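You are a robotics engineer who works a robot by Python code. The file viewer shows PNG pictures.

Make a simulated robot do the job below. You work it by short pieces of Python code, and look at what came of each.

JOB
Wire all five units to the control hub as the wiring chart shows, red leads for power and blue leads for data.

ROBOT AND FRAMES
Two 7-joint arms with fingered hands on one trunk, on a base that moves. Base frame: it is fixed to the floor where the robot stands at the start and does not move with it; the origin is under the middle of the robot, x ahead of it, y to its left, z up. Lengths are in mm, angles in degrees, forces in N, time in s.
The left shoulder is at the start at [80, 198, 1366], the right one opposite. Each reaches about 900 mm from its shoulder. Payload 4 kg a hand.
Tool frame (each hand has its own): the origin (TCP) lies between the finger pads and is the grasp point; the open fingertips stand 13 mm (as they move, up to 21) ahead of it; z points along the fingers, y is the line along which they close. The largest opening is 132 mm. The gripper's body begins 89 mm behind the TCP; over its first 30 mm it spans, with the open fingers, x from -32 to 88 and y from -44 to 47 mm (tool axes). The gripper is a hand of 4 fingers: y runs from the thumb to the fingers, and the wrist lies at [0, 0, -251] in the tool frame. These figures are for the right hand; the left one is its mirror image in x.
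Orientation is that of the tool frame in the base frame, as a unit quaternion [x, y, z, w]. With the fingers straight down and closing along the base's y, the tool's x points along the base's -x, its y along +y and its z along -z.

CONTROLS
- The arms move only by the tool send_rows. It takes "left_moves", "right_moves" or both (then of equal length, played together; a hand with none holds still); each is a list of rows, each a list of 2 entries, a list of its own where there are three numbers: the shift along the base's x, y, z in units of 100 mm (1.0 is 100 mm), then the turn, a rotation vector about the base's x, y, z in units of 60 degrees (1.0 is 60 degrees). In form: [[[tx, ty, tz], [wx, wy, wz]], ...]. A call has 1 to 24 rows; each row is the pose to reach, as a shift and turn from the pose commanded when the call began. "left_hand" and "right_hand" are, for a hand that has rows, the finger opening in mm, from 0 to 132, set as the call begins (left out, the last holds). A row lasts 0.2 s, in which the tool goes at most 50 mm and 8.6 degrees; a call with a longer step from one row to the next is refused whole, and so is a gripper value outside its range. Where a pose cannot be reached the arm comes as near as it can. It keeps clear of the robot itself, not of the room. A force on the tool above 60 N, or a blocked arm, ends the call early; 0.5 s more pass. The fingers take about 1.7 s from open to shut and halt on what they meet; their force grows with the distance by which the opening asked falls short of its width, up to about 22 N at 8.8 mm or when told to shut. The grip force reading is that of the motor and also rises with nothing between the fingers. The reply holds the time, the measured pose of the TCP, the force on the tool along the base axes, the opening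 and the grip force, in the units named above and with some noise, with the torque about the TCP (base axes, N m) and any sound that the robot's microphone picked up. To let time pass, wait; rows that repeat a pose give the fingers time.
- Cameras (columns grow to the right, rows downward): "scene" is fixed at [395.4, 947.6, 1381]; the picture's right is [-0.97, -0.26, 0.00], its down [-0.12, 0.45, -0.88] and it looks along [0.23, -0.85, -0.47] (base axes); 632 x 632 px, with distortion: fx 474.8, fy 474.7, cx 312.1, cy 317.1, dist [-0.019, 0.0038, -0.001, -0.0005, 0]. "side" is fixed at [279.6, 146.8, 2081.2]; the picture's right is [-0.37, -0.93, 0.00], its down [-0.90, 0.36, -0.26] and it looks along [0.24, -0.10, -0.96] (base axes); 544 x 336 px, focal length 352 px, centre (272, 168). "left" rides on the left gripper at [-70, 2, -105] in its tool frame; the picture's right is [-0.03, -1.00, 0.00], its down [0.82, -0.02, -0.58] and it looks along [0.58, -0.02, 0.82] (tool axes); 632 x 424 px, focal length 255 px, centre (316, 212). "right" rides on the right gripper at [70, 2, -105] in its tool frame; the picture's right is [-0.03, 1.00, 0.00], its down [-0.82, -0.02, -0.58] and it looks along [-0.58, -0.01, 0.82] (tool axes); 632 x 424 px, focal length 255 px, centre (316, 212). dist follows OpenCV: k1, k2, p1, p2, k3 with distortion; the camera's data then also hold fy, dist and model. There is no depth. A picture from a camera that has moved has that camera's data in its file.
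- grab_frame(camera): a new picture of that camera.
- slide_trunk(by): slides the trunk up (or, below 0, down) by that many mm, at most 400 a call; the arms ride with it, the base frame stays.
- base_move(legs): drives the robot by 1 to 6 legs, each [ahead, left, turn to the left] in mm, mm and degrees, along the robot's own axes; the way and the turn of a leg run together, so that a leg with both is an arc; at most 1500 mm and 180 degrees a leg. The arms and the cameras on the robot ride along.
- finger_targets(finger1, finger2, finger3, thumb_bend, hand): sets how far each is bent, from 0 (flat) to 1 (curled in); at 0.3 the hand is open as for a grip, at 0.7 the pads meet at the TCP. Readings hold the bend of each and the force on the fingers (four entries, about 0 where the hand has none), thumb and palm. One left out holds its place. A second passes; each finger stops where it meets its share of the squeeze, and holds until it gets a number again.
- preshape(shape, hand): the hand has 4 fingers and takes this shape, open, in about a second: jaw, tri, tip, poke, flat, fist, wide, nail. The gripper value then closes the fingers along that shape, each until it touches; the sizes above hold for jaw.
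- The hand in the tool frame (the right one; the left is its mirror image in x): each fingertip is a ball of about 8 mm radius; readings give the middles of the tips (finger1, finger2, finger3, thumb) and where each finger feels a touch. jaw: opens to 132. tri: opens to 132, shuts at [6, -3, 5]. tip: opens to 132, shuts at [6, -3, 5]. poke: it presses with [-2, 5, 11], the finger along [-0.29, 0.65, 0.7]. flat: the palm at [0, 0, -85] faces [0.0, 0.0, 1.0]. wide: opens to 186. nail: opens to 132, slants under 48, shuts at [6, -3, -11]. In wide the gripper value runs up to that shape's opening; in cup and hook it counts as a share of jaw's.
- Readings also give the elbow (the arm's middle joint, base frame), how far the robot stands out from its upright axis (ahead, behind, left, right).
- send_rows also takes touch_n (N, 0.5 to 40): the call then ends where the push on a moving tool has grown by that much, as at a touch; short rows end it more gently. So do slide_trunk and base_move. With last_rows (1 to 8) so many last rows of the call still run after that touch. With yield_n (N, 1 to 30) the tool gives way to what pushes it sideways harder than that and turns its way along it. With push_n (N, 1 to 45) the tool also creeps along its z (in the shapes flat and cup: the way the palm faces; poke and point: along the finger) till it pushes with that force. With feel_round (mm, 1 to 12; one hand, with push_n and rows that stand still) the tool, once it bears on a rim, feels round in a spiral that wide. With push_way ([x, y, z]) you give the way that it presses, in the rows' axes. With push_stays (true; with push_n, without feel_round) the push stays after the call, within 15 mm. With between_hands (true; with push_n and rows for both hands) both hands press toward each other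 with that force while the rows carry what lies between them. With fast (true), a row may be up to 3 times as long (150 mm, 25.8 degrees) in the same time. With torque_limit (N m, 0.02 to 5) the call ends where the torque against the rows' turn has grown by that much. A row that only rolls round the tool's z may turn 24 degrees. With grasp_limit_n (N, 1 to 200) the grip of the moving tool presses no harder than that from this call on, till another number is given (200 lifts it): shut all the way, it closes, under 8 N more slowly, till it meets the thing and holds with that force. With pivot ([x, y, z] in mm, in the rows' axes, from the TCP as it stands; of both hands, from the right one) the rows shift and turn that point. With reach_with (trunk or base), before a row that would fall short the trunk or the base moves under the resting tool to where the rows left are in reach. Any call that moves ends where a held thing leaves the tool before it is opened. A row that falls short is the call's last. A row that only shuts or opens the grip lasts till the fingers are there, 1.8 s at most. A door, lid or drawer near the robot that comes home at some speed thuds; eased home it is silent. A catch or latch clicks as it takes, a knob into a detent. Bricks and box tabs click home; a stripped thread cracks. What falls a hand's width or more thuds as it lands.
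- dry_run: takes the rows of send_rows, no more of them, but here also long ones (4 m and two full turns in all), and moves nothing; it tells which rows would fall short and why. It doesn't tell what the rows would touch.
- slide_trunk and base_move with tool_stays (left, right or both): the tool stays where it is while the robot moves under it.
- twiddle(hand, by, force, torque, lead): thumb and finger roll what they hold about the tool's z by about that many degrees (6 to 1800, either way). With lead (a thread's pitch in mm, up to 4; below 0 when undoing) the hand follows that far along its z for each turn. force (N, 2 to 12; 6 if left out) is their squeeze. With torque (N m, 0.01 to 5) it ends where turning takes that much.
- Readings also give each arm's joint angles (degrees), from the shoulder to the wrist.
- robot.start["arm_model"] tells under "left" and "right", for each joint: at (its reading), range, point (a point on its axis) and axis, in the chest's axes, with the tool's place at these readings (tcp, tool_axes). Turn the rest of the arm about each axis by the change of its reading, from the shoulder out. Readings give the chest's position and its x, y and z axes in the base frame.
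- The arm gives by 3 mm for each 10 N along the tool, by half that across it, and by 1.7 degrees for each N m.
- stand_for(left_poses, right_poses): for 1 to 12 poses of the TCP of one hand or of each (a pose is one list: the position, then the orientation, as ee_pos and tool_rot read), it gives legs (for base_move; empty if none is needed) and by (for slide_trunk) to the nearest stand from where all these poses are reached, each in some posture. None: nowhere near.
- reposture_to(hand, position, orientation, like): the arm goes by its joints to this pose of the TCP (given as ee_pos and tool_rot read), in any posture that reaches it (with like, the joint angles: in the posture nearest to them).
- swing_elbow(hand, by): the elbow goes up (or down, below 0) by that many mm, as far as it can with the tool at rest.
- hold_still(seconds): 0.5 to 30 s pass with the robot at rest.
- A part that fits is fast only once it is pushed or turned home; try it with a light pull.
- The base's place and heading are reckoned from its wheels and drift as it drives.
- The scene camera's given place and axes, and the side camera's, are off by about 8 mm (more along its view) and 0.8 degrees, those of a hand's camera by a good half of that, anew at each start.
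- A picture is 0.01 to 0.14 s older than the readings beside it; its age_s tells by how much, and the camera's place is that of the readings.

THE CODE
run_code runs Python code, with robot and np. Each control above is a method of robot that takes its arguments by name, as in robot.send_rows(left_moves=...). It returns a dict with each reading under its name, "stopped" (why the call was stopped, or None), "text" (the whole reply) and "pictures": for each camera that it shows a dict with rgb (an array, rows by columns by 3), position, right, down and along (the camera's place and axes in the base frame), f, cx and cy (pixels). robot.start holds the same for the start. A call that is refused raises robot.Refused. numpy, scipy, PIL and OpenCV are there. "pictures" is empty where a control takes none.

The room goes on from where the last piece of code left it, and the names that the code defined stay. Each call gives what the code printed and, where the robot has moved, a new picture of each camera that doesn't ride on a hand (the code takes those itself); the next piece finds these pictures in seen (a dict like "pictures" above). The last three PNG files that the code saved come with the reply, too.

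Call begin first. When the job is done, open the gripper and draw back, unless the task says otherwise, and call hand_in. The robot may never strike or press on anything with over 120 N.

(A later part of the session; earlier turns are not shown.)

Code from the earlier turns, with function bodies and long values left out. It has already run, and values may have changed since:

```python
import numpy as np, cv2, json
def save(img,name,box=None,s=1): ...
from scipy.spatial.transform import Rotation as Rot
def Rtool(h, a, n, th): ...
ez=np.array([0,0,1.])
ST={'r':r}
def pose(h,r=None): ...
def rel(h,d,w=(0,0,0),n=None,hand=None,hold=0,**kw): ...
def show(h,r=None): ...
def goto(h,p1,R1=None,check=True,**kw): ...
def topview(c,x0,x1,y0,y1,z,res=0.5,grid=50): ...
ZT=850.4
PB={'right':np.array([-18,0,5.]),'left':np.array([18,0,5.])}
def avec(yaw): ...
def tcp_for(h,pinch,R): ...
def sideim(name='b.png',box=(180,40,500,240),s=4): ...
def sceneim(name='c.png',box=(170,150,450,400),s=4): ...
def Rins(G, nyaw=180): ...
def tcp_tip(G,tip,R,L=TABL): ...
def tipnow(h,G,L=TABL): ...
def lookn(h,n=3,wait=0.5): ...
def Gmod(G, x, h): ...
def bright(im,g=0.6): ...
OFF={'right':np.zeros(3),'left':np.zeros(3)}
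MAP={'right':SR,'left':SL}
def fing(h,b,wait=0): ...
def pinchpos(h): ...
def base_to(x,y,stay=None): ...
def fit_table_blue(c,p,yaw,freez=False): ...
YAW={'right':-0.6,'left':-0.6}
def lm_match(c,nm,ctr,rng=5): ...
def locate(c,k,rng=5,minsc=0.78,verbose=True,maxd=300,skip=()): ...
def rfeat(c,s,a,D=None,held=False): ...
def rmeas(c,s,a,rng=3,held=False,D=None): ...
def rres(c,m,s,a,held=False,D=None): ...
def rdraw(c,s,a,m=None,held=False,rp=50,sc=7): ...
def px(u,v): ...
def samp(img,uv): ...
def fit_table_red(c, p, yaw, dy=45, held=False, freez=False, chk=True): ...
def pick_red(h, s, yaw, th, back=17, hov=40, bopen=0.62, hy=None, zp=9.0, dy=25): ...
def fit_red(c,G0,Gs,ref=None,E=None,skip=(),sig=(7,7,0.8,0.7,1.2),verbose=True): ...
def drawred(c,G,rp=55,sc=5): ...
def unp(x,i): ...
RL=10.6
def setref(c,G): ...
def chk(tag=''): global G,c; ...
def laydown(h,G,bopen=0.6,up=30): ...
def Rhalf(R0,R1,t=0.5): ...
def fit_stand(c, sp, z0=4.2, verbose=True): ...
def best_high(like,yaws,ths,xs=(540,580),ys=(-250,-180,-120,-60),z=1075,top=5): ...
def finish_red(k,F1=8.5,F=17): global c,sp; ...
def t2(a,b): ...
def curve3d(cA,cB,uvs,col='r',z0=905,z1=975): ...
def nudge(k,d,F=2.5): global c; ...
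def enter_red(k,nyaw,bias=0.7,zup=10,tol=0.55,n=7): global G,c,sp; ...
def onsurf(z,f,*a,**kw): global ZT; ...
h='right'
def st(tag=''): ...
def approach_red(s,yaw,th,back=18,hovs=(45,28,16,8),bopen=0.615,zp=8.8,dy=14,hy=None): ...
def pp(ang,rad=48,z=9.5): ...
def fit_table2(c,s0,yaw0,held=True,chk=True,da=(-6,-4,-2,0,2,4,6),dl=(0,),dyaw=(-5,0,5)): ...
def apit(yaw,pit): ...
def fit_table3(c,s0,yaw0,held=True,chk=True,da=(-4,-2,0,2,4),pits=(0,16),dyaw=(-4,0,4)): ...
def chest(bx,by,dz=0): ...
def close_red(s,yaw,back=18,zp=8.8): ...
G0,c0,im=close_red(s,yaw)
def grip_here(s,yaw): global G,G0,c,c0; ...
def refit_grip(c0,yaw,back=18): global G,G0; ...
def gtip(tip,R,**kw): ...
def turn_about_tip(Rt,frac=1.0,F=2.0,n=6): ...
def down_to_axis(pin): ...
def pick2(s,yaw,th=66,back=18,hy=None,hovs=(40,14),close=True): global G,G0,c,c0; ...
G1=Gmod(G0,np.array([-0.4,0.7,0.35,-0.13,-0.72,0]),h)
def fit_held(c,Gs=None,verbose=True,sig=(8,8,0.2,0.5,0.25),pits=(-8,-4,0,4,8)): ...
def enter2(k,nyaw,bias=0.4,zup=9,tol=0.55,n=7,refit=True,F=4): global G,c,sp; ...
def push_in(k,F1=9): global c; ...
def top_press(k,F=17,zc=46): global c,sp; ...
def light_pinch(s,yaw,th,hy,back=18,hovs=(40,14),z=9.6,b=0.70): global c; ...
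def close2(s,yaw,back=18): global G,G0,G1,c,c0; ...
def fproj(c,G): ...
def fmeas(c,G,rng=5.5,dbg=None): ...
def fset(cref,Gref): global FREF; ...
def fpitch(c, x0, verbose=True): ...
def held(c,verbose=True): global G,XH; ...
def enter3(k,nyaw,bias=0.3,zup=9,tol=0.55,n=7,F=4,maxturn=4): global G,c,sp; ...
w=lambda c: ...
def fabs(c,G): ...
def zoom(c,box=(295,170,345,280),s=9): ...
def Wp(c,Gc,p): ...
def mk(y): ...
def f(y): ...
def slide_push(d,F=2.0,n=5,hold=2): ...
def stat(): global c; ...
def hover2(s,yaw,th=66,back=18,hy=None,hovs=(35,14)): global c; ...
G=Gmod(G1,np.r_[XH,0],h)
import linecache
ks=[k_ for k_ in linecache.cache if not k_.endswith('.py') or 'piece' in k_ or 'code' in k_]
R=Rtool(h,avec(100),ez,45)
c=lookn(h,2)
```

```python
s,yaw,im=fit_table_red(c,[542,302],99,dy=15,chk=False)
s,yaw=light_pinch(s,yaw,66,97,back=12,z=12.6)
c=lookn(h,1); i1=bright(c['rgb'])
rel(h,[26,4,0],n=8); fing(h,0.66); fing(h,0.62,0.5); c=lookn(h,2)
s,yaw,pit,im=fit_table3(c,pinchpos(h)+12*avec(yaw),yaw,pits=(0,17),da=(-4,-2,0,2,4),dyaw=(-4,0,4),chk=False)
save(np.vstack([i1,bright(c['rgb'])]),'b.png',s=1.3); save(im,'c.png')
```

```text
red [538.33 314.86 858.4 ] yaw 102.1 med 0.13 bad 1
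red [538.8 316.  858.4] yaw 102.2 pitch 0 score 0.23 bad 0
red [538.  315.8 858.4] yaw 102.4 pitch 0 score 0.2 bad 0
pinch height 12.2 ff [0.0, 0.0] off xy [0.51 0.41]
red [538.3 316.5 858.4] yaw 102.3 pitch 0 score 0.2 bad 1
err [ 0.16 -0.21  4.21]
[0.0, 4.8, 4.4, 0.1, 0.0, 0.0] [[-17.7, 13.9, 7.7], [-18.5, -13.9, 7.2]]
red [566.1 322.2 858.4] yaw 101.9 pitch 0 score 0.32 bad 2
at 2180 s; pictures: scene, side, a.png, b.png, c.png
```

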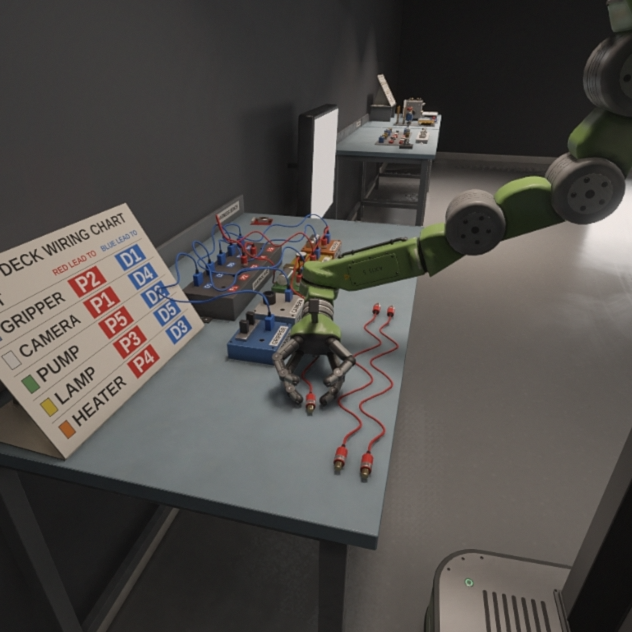

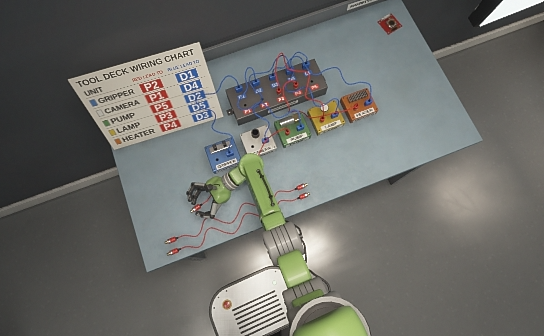

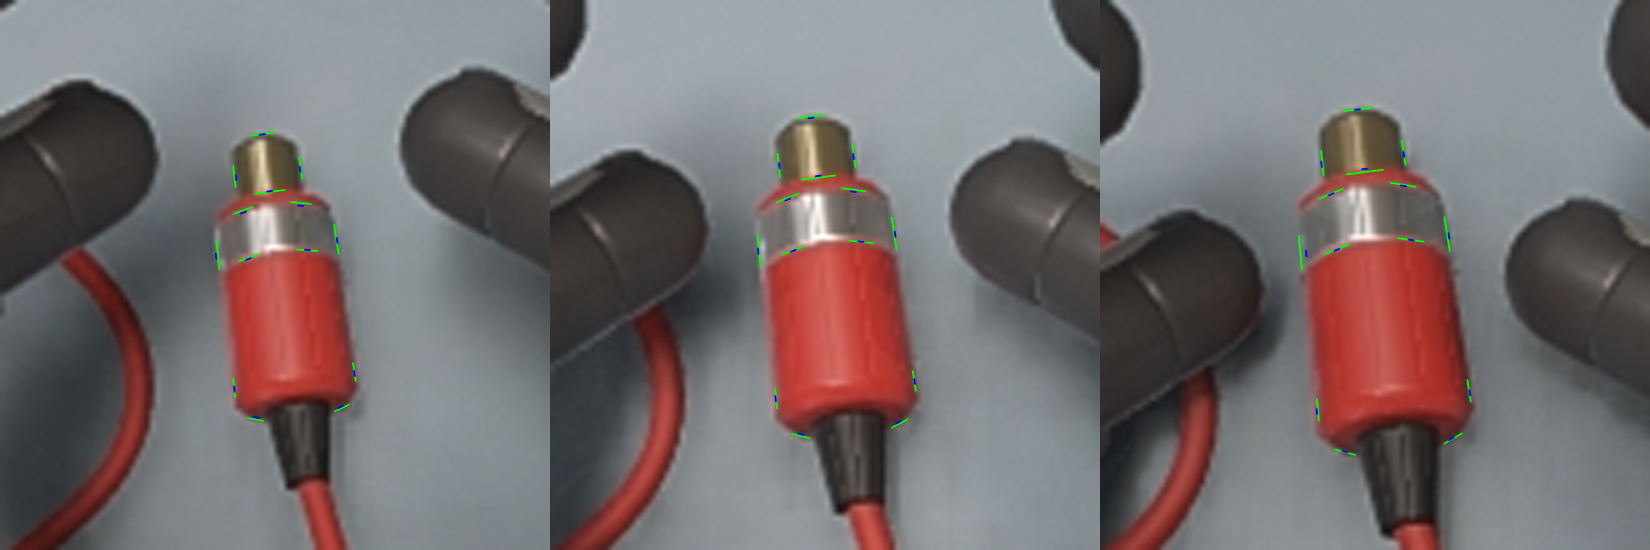

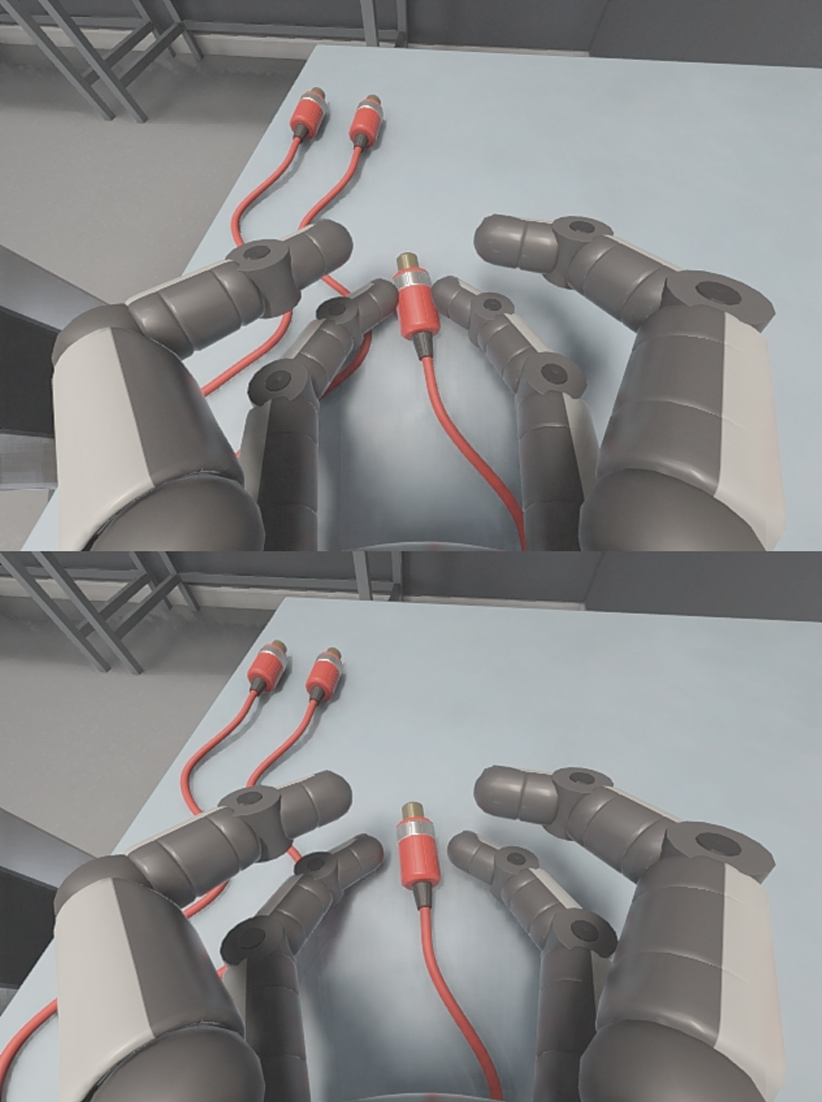

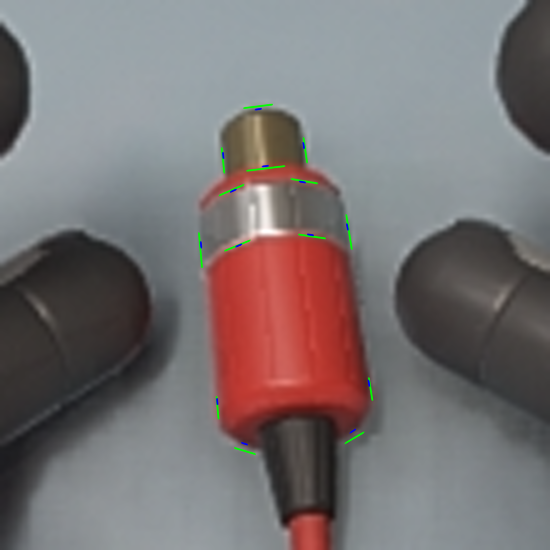

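```python
R=Rtool(h,avec(100.5),ez,66); goto(h,tcp_for(h,np.r_[(s-18*avec(yaw))[:2],ZT+13],R),R,step=6,astep=3,touch_n=2); st()
c=lookn(h,2); s,yaw,pit,im=fit_table3(c,s,yaw,pits=(0,17),da=(-3,0,3),dyaw=(-3,3))
close2(s,yaw,18); fset(c0,G0); XH=np.zeros(5)
```

```text
[568. 307. 883.] ff [0.0, 0.0, 0.1, 0.0] F None None
red [564.8 323.8 858.4] yaw 101.9 pitch 0 score 0.25 bad 0
pinch height 8.5 ff [0.0, 0.1] off [ 0.23 -0.07]
red [565.5 323.  858.4] yaw 101.9 pitch 0 score 0.31 bad 1
err [-0.28  0.73  0.52]
grip [6.9, 6.9] [[-18.2, 14.0, 3.7], [-17.7, -13.7, 4.0]] [-0.09, -0.24, 0.0]
red [565.8 322.6 858.4] yaw 101.8 pitch 0 score 0.34 bad 3
pinch in plug frame [-17.75   0.15   1.03]
held: pitch,yaw,ax,lat,nrm [-0.91  0.44 -0.1  -0.16 -0.37] res [-0.2  1.5 -0.1  0.1 -0.1  0.1 -0.  -0.8 -0.2  0.   0.2 -0.1 -0.3  0.3]
     [569. 306. 872.] [[-18.2, 14.0, 3.7], [-17.7, -13.7, 4.0]] [6.9, 6.9] [0.15, 0.3, -0.3]
held: pitch,yaw,ax,lat,nrm [-0.18 -0.17 -0.    0.07 -0.44] res [-0.1  0.  -0.3  0.2  0.   0.2 -0.1 -0.6 -0.   0.3  0.1  0.  -0.3 -0. ]
     [569. 307. 892.] [[-18.2, 14.0, 3.7], [-17.7, -13.7, 4.0]] [6.9, 6.8] [-0.08, -0.16, 0.0]
ref {'tip': array([-0.75,  0.04]), 'g2': array([-2.31,  0.11]), 'bb': array([-1.16,  0.14]), 'bt': array([3.06, 0.11])}
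at 2190 s; pictures: scene, side, a.png
```

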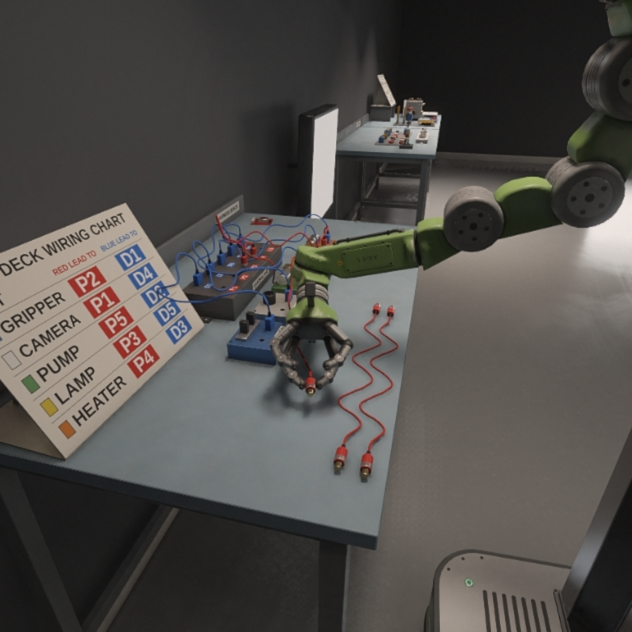

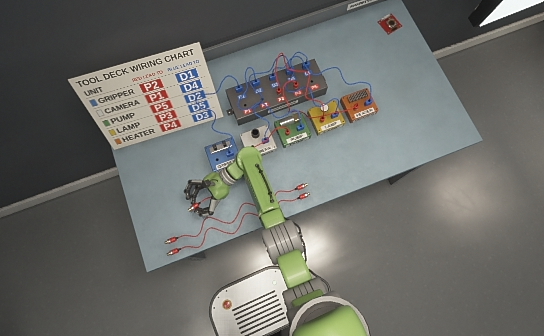

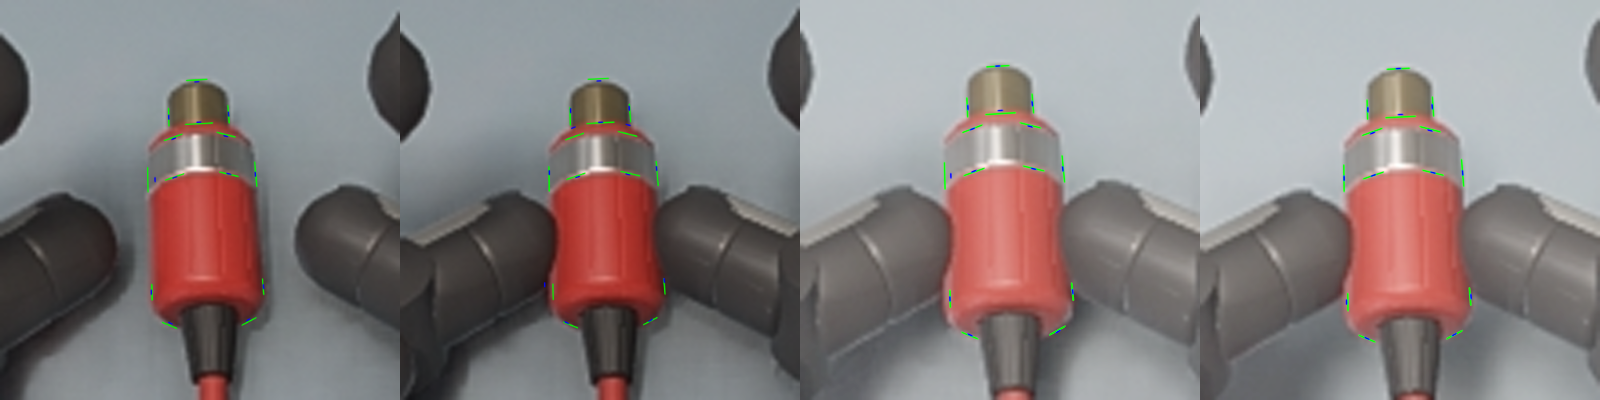

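```python
k='P5'; Rn=Rins(G,175); R0=pose(h)[1]; dR=Rot.from_matrix(Rn@R0.T).as_rotvec(); print(np.degrees(dR)); Rm=Rot.from_rotvec(dR*0.5).as_matrix()@R0
gtip([575,235,975],Rm,step=15,astep=5)
gtip([600,110,1080],Rn,step=15,astep=5,touch_n=3); c=lookn(h,2); held(c); show(h)
save(bright(c['rgb']),'a.png',s=1.5); sceneim('c.png',(200,90,420,390),3.5); sideim('b.png',(180,70,380,220),6)
```

```text
[-63.21 -70.96  56.97]
tip [574.3 235.3 976.1] ff [0.0, 6.9, 6.8, 0.0] F [-0.2, -0.3, -0.2] None
tip [ 600.3  109.2 1078.3] ff [0.1, 6.9, 6.9, 0.0] F [0.1, -0.8, -0.7] None
  pitch 6.1 ax -0.09 res [ 0.  -0.   0.2 -0.2] str [np.float32(0.031), np.float32(0.145), np.float32(0.157), np.float32(0.084)]
right [581.0, 110.8, 1103.5] F [0.0, 0.7, 0.2] open 39.1 ff [0.0, 6.9, 6.8, 0.0, 0.0, 0.0] q [-2.8, -19.7, 77.3, 78.1, 56.8, -146.6, -24.2] elb [240.1, 103.6, 1140.9] ['stops so far: 1']
at 2200 s; pictures: scene, side, a.png, c.png, b.png
```

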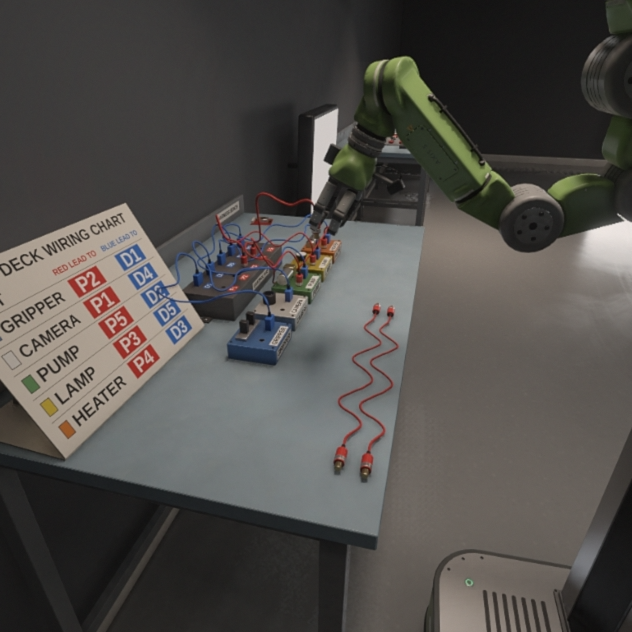

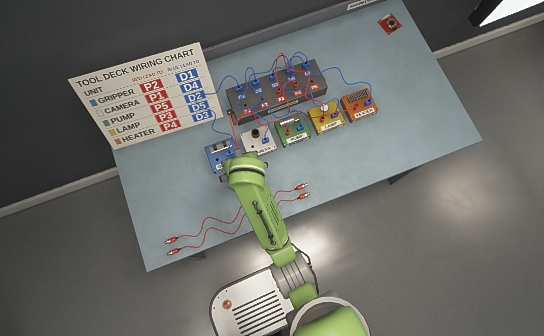

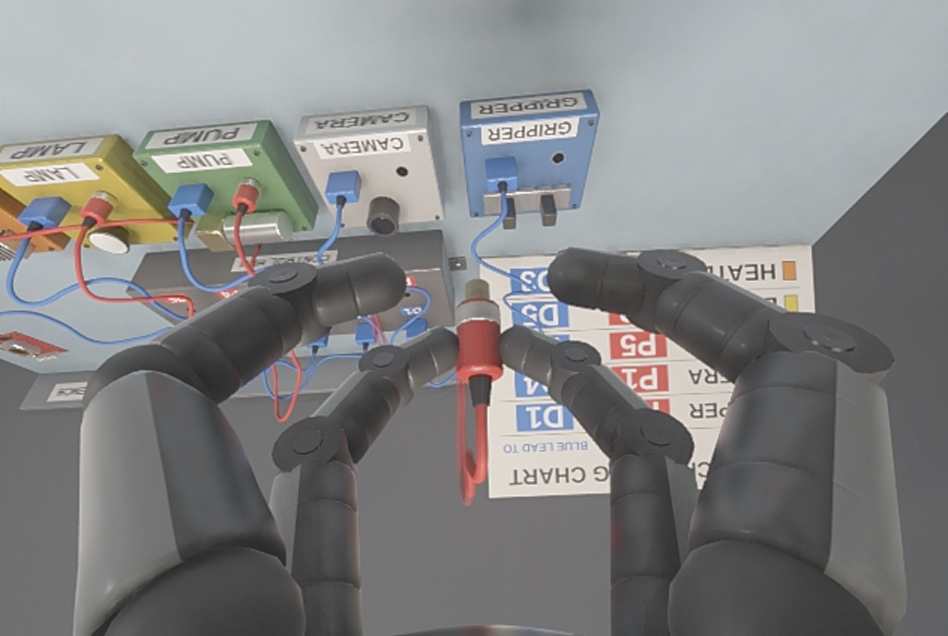

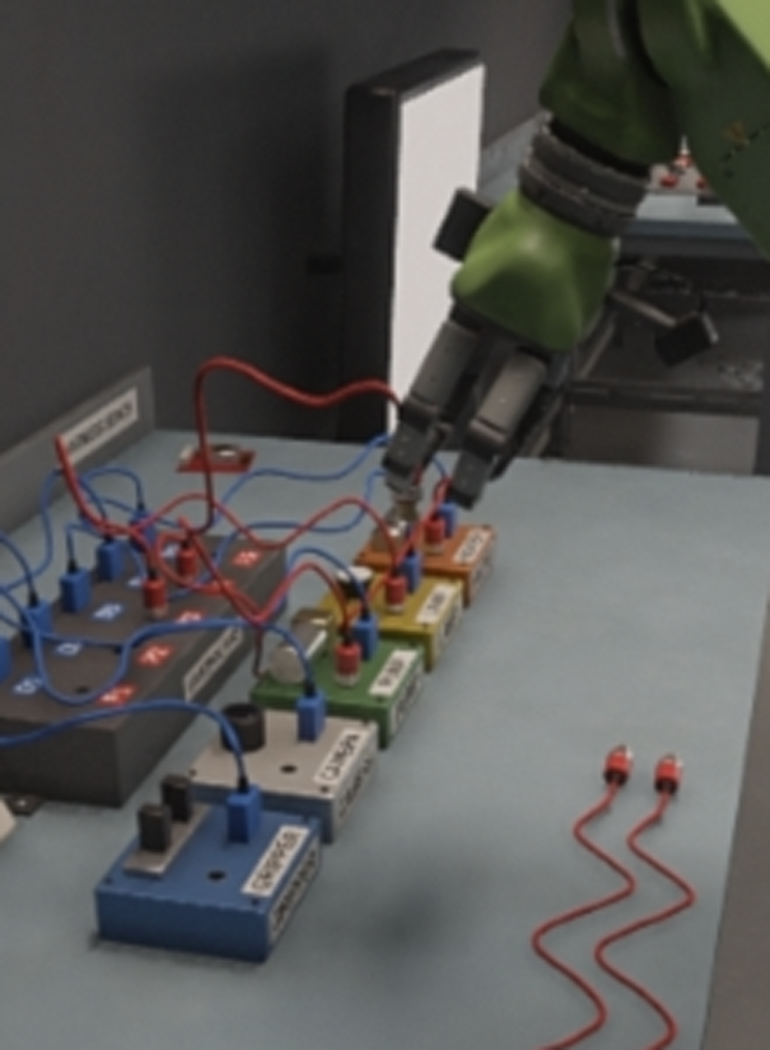

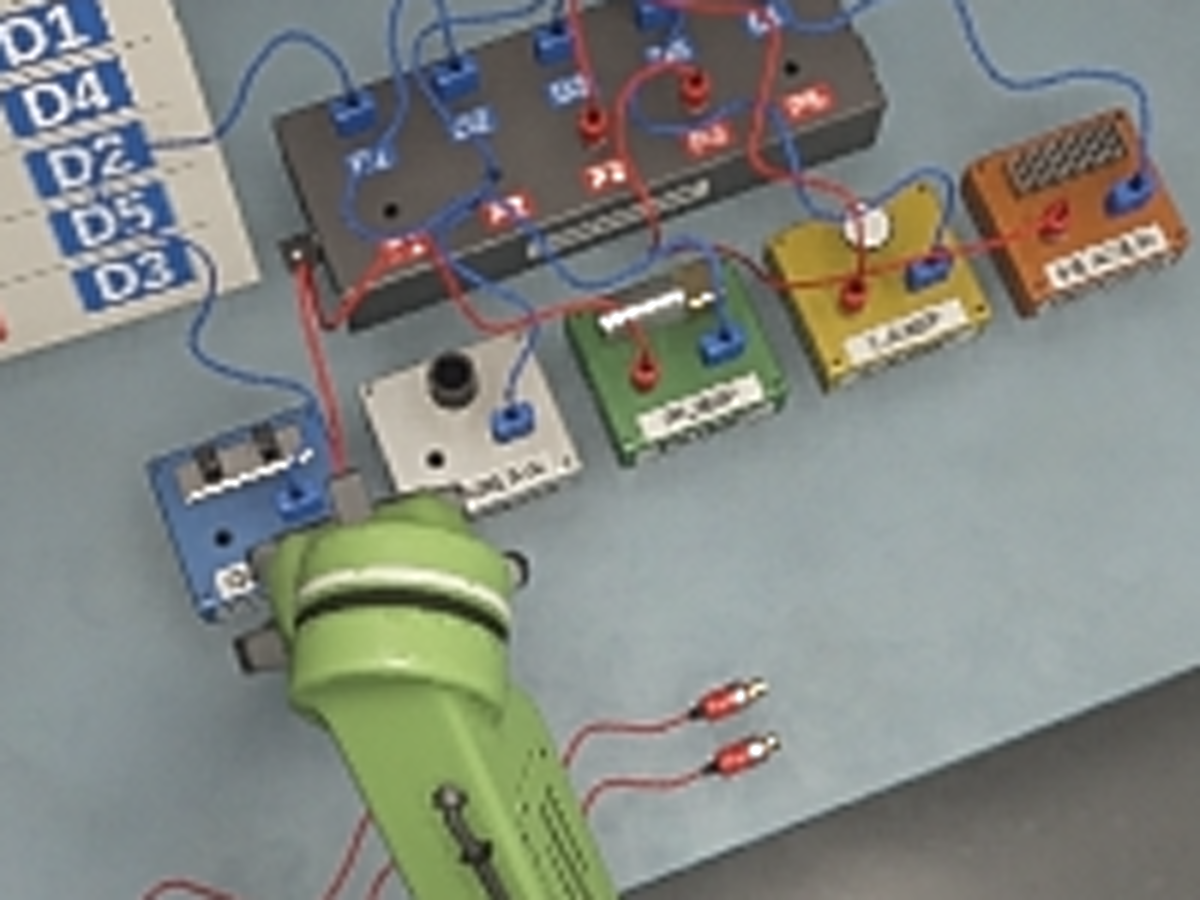

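```python
Rn=Rins(G,178); gtip([615,100,1095],Rn,step=12,touch_n=3)
base_to(60,120); sceneim('a.png',(180,90,400,350),3.5); print(ST['r'][h+'_finger forces'])
base_to(75,-50); c=lookn(h,2); held(c); print(tipnow(h,G,RL),ST['r'][h+'_finger forces'])
sceneim('c.png',(180,90,400,350),3.5); sideim('b.png',(200,40,400,190),6)
```

```text
tip [ 615.3  100.9 1095.7] ff [0.0, 6.9, 6.9, 0.0] F [-0.3, 0.4, -0.5] None
base [64.0, 120.9, -0.4] None ['stops so far: 1']
[0.0, 6.9, 6.9, 0.0, 0.0, 0.0]
base [76.5, -47.7, -0.2] None ['stops so far: 1']
  pitch 9.4 ax 0.06 res [ 0.  -0.1  0.2 -0.1] str [np.float32(0.095), np.float32(0.14), np.float32(0.154), np.float32(0.084)]
[ 631.39 -243.53 1095.13] [0.1, 6.9, 6.9, 0.0, 0.0, 0.1]
at 2207 s; pictures: scene, side, a.png, c.png, b.png
```

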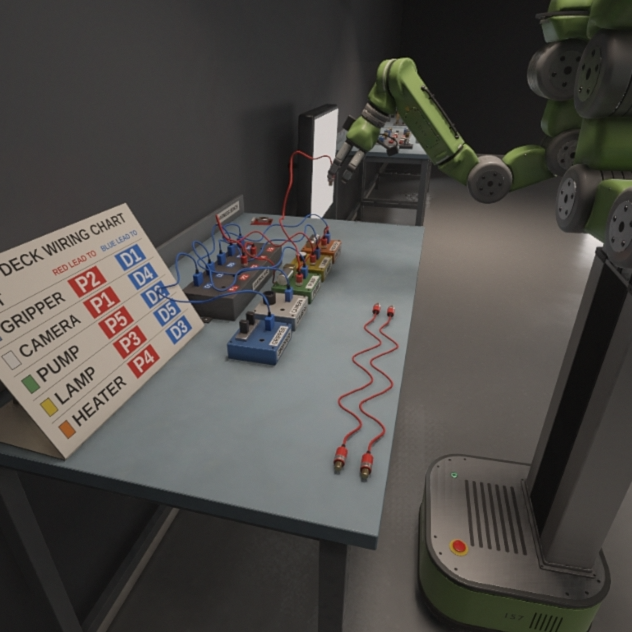

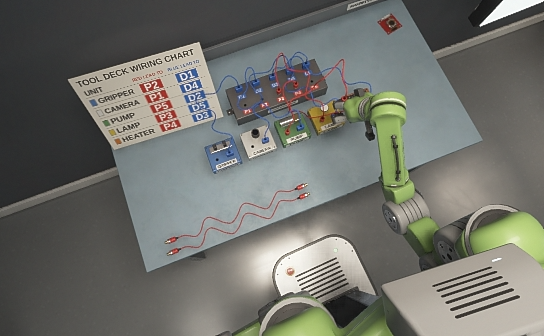

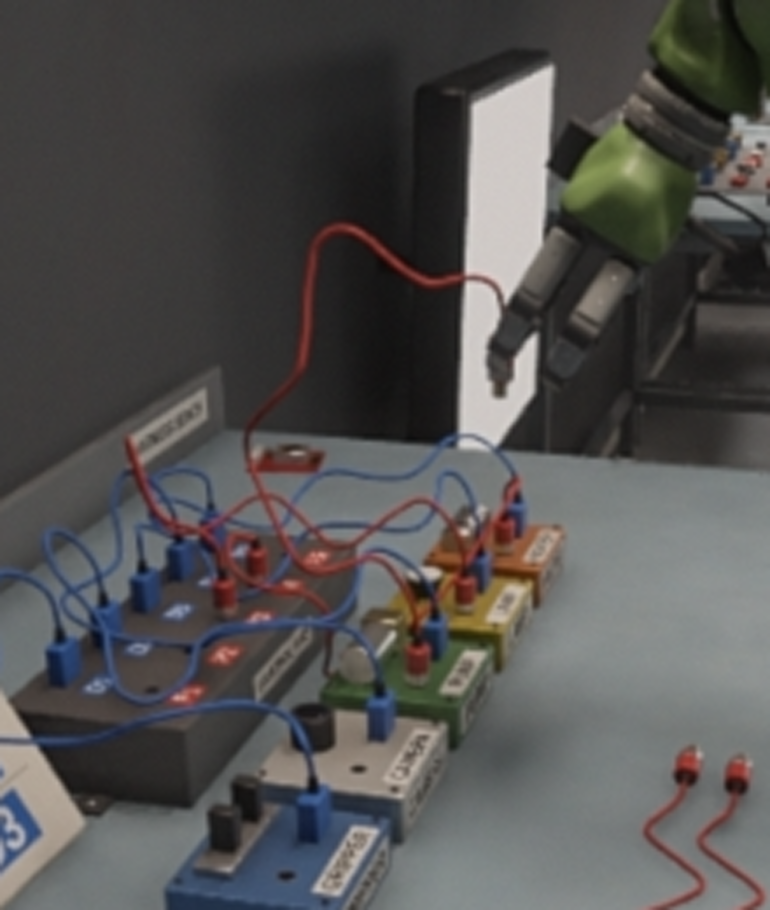

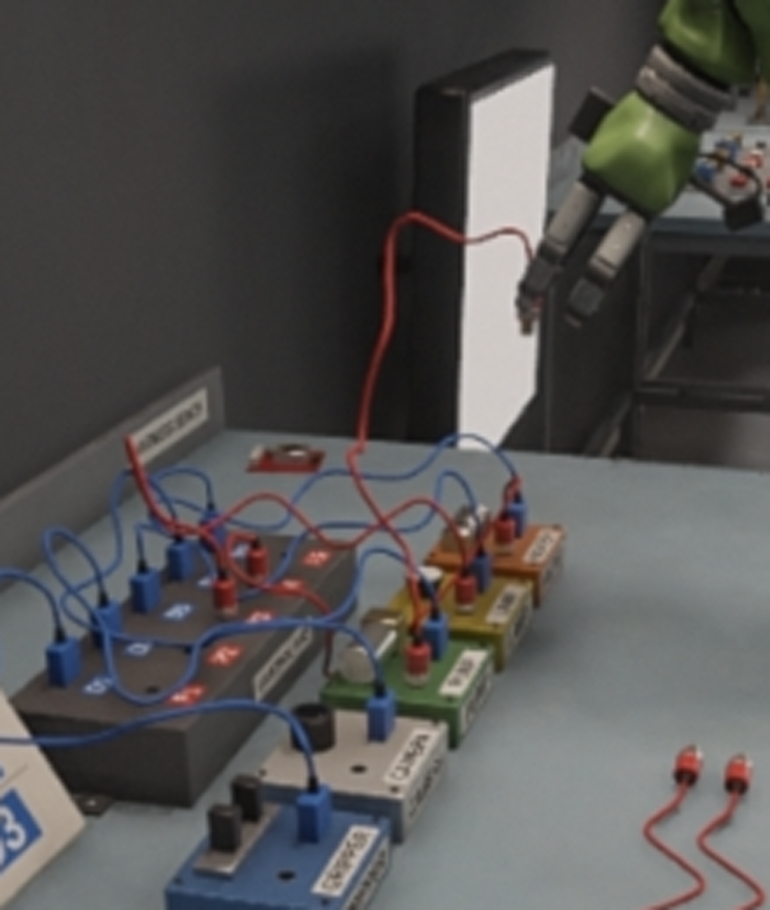

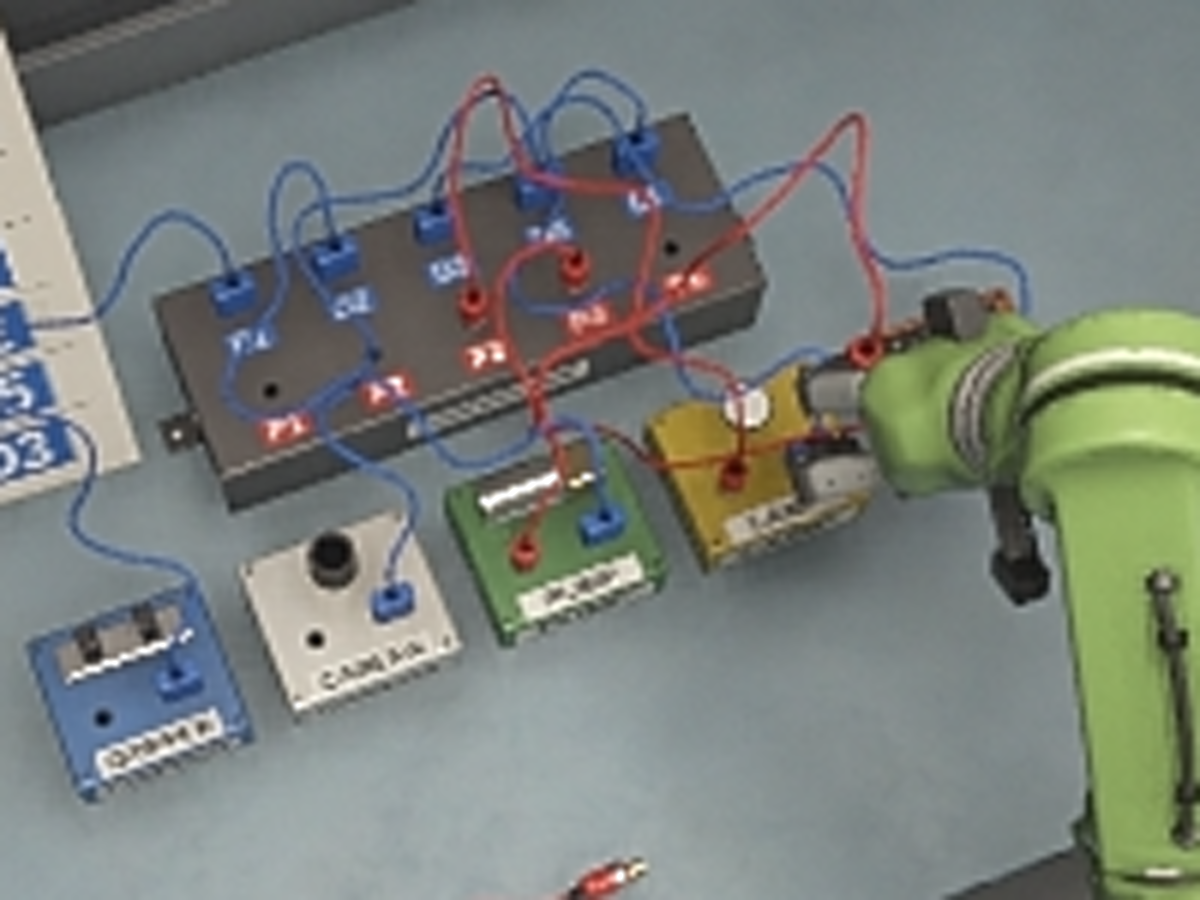

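```python
base_to(180,-55); print(tipnow(h,G,RL))
base_to(180,-160,stay='right'); print(tipnow(h,G,RL)); show(h)
Rn=Rins(G,185); gtip([800,-285,1040],Rn,step=15,touch_n=3); c=lookn(h,2); held(c)
sp_,sy,ob=locate(c,k,rng=12); print(sp_)
save(bright(c['rgb']),'a.png',s=2); sceneim('c.png',(170,110,370,330),4)
```

```text
base [176.4, -50.4, -0.4] None ['stops so far: 1']
[ 735.69 -251.88 1094.15]
base [179.8, -163.5, -0.2] None ['stops so far: 1']
[ 733.44 -251.08 1093.79]
right [716.0, -250.5, 1116.6] F [-0.5, 0.0, 0.7] open 39.1 ff [0.0, 6.9, 6.8, 0.0, 0.0, 0.1] q [-19.2, -15.5, 73.0, 79.7, 43.0, -139.7, -20.9] elb [366.5, -325.1, 1136.7] ['stops so far: 1']
tip [ 800.5 -285.1 1041.8] ff [0.0, 6.8, 6.9, 0.0] F [0.5, -0.8, -0.3] None
  pitch 9.7 ax 0.04 res [ 0.  -0.1  0.3 -0.1] str [np.float32(0.026), np.float32(0.143), np.float32(0.158), np.float32(0.082)]
sock P5 off [-10.31 -28.43  -0.39  -2.58] P5:0.88 LP2:0.89 LP3:0.89 LD3:0.89 LP5:0.86 res 0.5
[ 824.17 -254.03  909.74]
at 2217 s; pictures: scene, side, a.png, c.png
```

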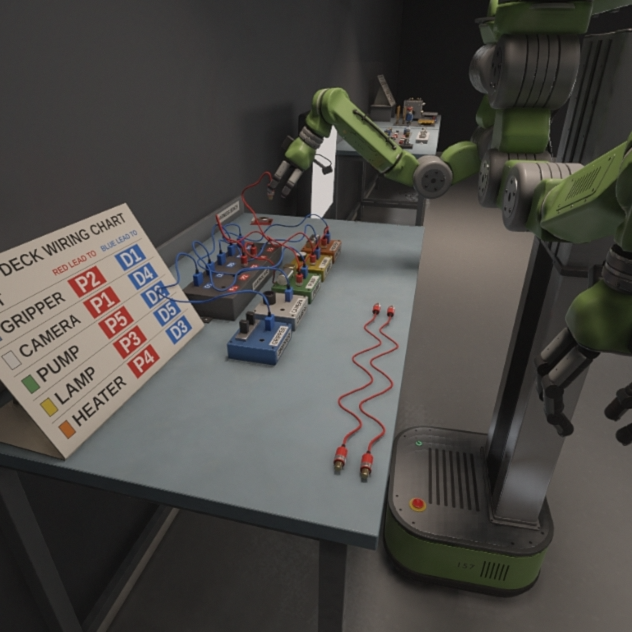

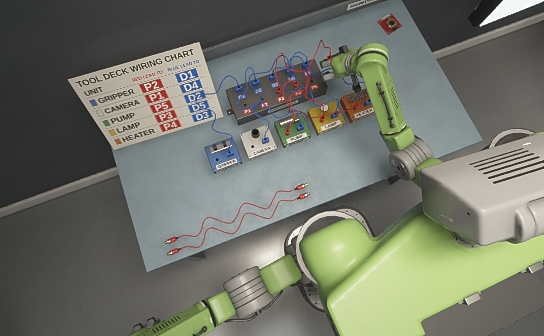

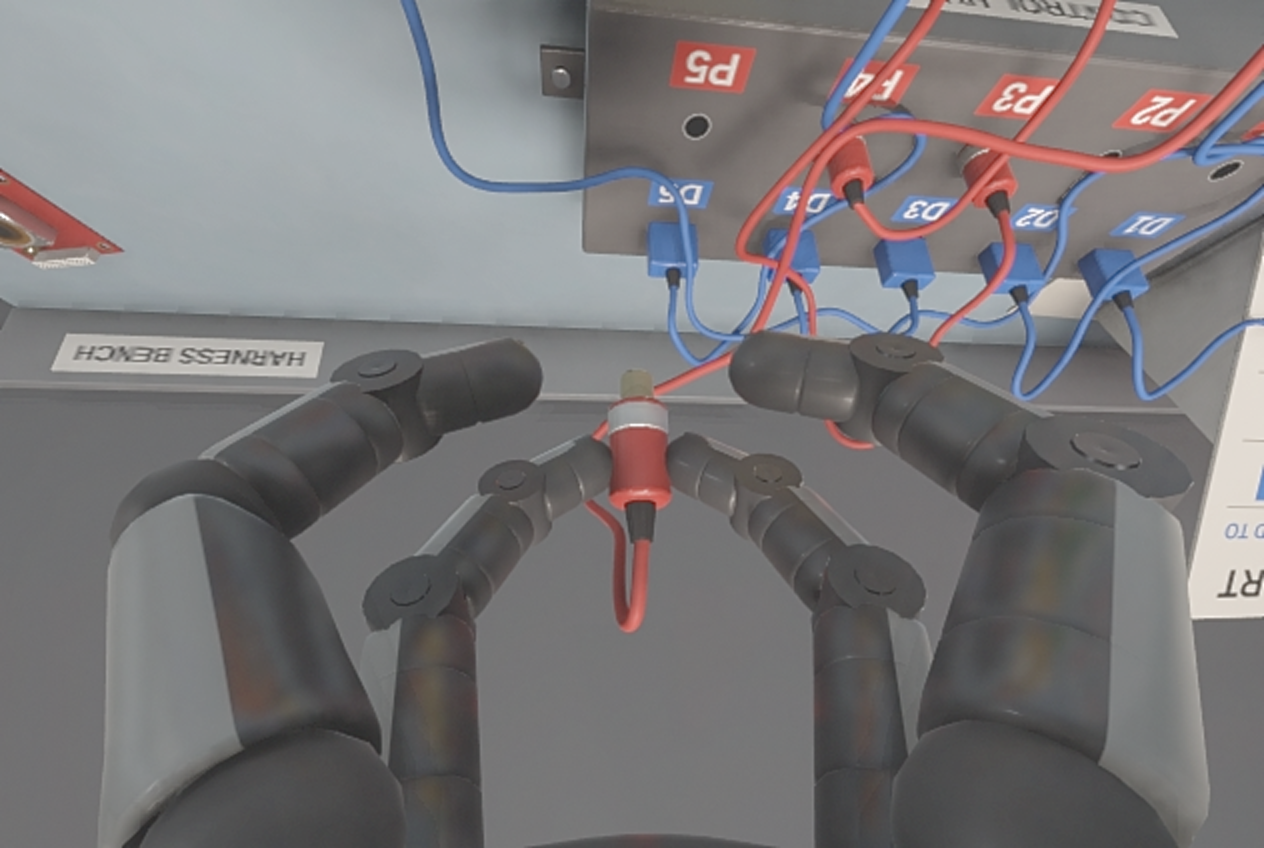

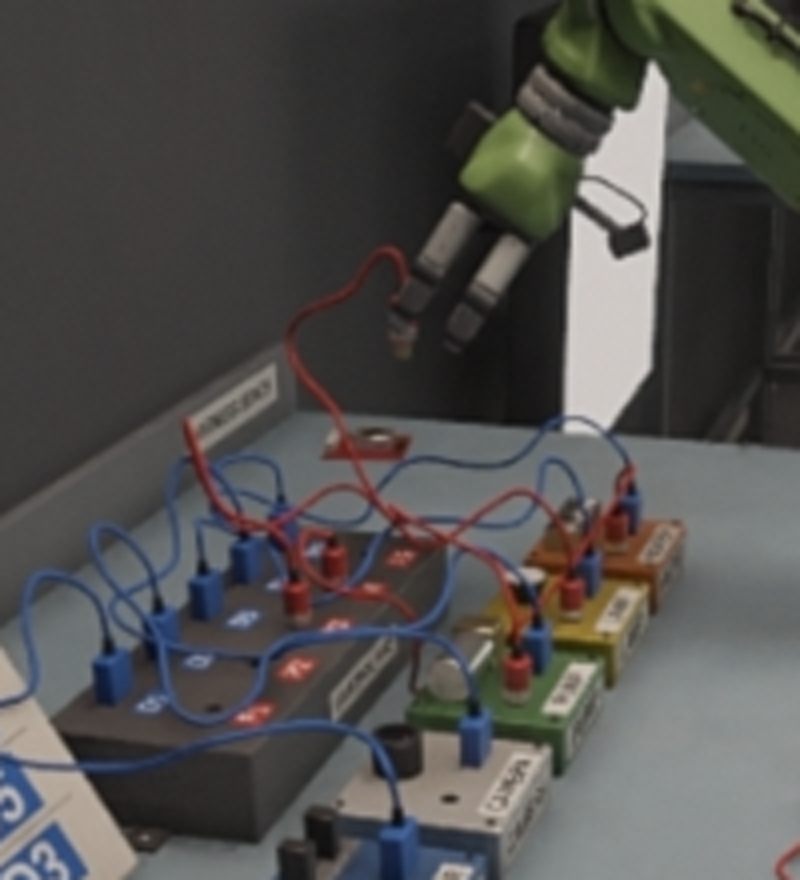

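```python
sp=sp_; OFF[h]=sp-MAP[h][k]; YAW[h]=sy
Rn=Rins(G,187); gtip(sp+[-4,-32,70],Rn,step=10,touch_n=2.5); c=lookn(h,2); held(c)
gtip(sp+[-4,-30,32],Rn,step=8,touch_n=2.5); c=lookn(h,2); held(c)
sp_,sy,ob=locate(c,k,rng=6); print(sp_)
save(bright(c['rgb']),'a.png',s=2); sceneim('c.png',(170,140,350,320),5); save(drawred(c,G,50,5),'b.png')
```

```text
tip [ 819.  -285.8  978.5] ff [0.0, 6.9, 6.9, 0.1] F [-0.5, -0.5, 0.2] None
  pitch 9.7 ax 0.01 res [ 0.  -0.2  0.3 -0.1] str [np.float32(0.049), np.float32(0.138), np.float32(0.16), np.float32(0.079)]
tip [ 819.5 -285.1  940.2] ff [0.0, 6.9, 7.0, 0.1] F [0.0, 0.3, 0.6] None
  pitch 15.8 ax 0.42 res [-3.  -0.2  0.1  0.1] str [np.float32(0.081), np.float32(0.137), np.float32(0.159), np.float32(0.08)]
sock P5 off [-11.86 -27.7   -0.95  -2.61] P5:0.94 LP3:0.95 LD3:0.92 LP5:0.86 LD5:0.87 res 0.4
[ 822.62 -253.3   909.19]
at 2223 s; pictures: scene, side, a.png, c.png, b.png
```

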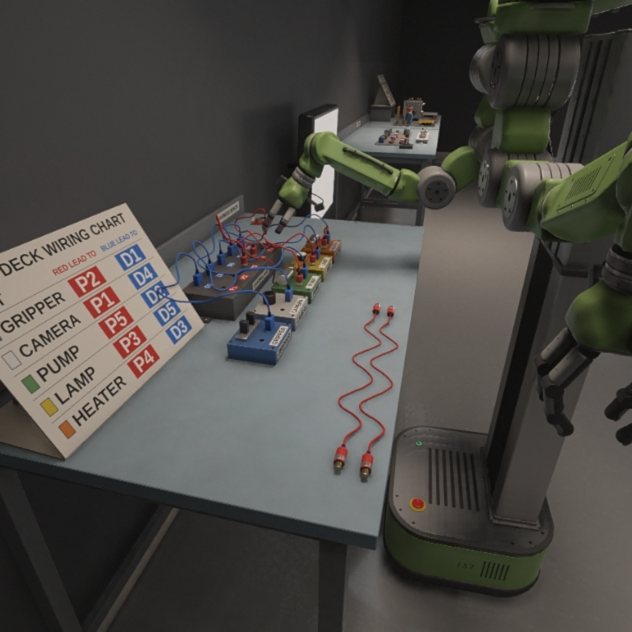

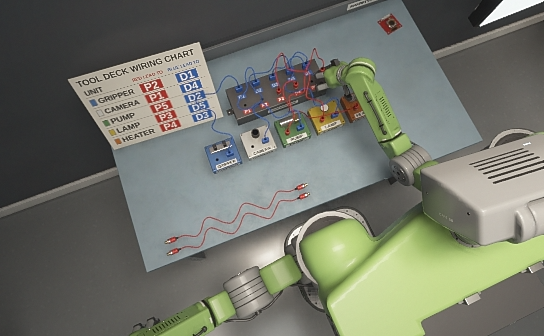

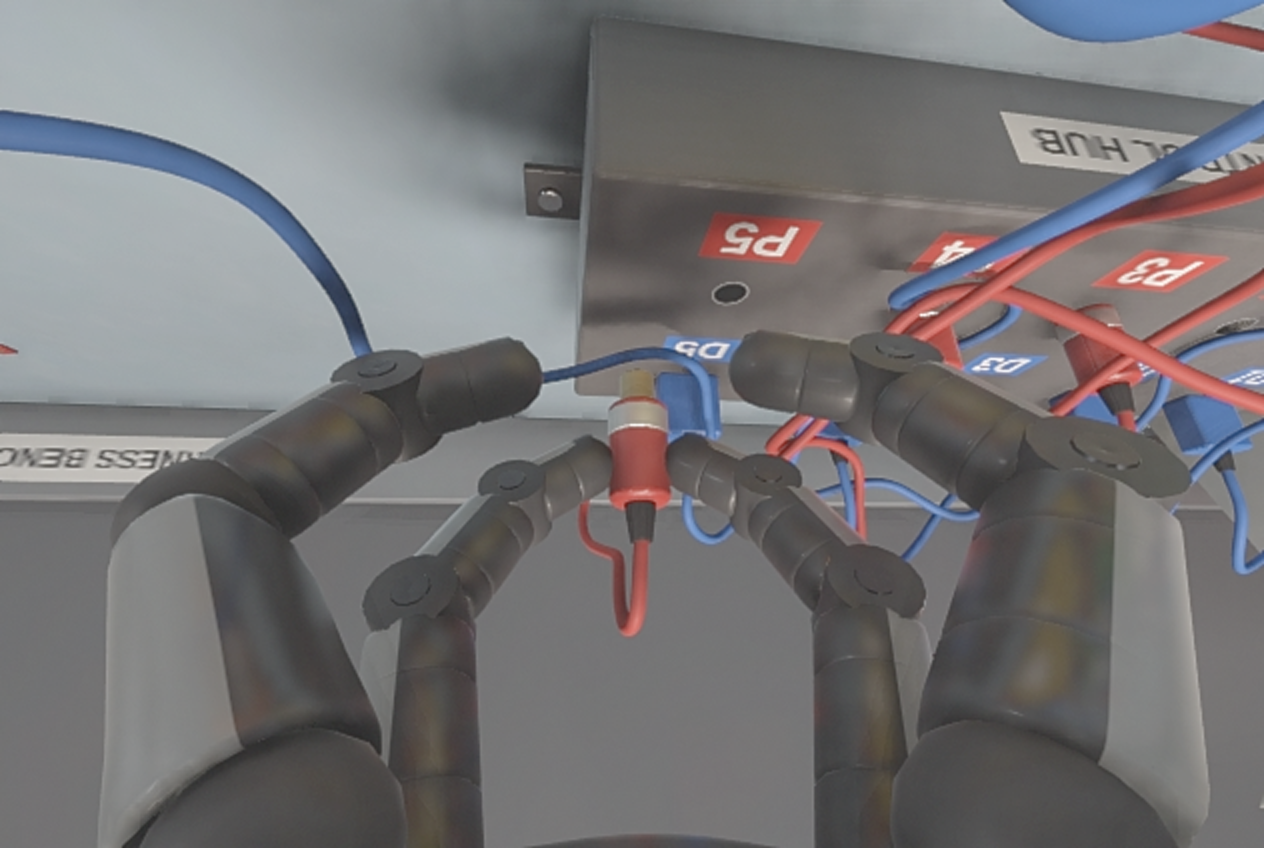

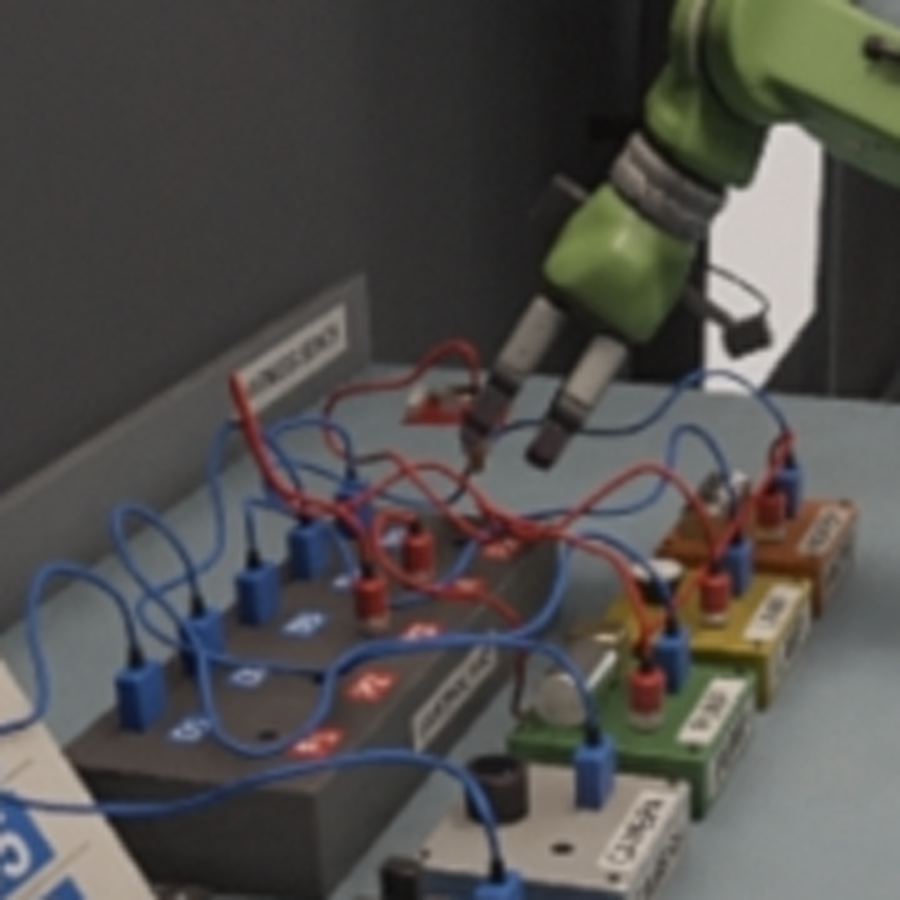

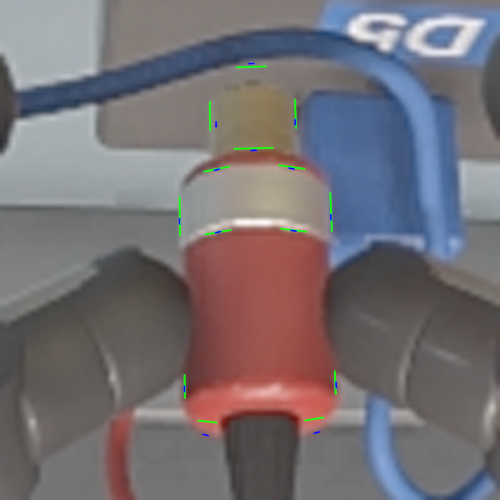

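```python
print(XH); XH[0]=9.7; XH[2]=0.03; G=Gmod(G1,np.r_[XH,0],h); sp=sp_; OFF[h]=sp-MAP[h][k]
ft=np.array(ST['r'][h+'_fingertips']); print(ft)
for p_ in (9.7,6,4,2,0):
    x=XH.copy(); x[0]=p_; R=Rins(Gmod(G1,np.r_[x,0],h),187); tp=tcp_tip(G,sp+[0,0,-7],R,RL); print(p_,((tp+ft@R.T)-sp)[[0,3]].round(1))
print(G1[1], PB[h])
```

```text
[15.76 -1.08  0.42  0.    0.  ]
[[ 17.8  26.7 -11. ]
 [-18.2  14.    3.7]
 [-17.7 -13.7   4. ]
 [ 18.4 -27.6 -10.8]]
9.7 [[-42.5  21.6  14. ]
 [-36.5 -32.4  13.5]]
6 [[-41.1  21.8  16.5]
 [-35.1 -32.2  16. ]]
4 [[-40.2  21.9  17.8]
 [-34.3 -32.   17.4]]
2 [[-39.3  22.   19.1]
 [-33.4 -31.9  18.7]]
0 [[-38.4  22.2  20.3]
 [-32.5 -31.8  19.9]]
[[ 0.4  -0.01  0.92]
 [-0.02 -1.   -0.01]
 [ 0.92 -0.01 -0.4 ]] [-18.   0.   5.]
at 2223 s; pictures: none, as the robot has not moved
```

```python
Rn=Rins(G,187); gtip(sp+[-2,-22,22],Rn,step=6,touch_n=2.5); gtip(sp+[0,0,18],Rn,step=6,touch_n=2.5); c=lookn(h,3)
x=fpitch(c,XH); sp_,sy,ob=locate(c,k,rng=5); sp=sp_; OFF[h]=sp-MAP[h][k]; c.pop('m',None); print(tipnow(h,G,RL)-sp)
save(bright(c['rgb']),'a.png',s=2); save(np.hstack([drawred(c,G,50,6),cv2.resize(zoom(c,(285,160,355,280),5),(350,600))]),'b.png')
```

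```text
tip [ 823.5 -275.8  931.3] ff [0.0, 6.9, 6.9, 0.0] F [0.8, 0.1, 0.6] None
tip [ 820.6 -254.   927.3] ff [0.0, 6.9, 6.9, 0.0] F [0.3, 0.2, -0.6] None
  pitch 10.6 ax 0.04 res [ 0.  -0.2  0.2 -0. ] str [np.float32(0.04), np.float32(0.139), np.float32(0.158), np.float32(0.081)]
sock P5 off [-10.78 -28.7   -0.28  -2.71] P5:0.85 LP3:0.96 LP5:0.86 res 0.5
[-2.95  0.17 17.51]
at 2226 s; pictures: scene, side, a.png, b.png
```

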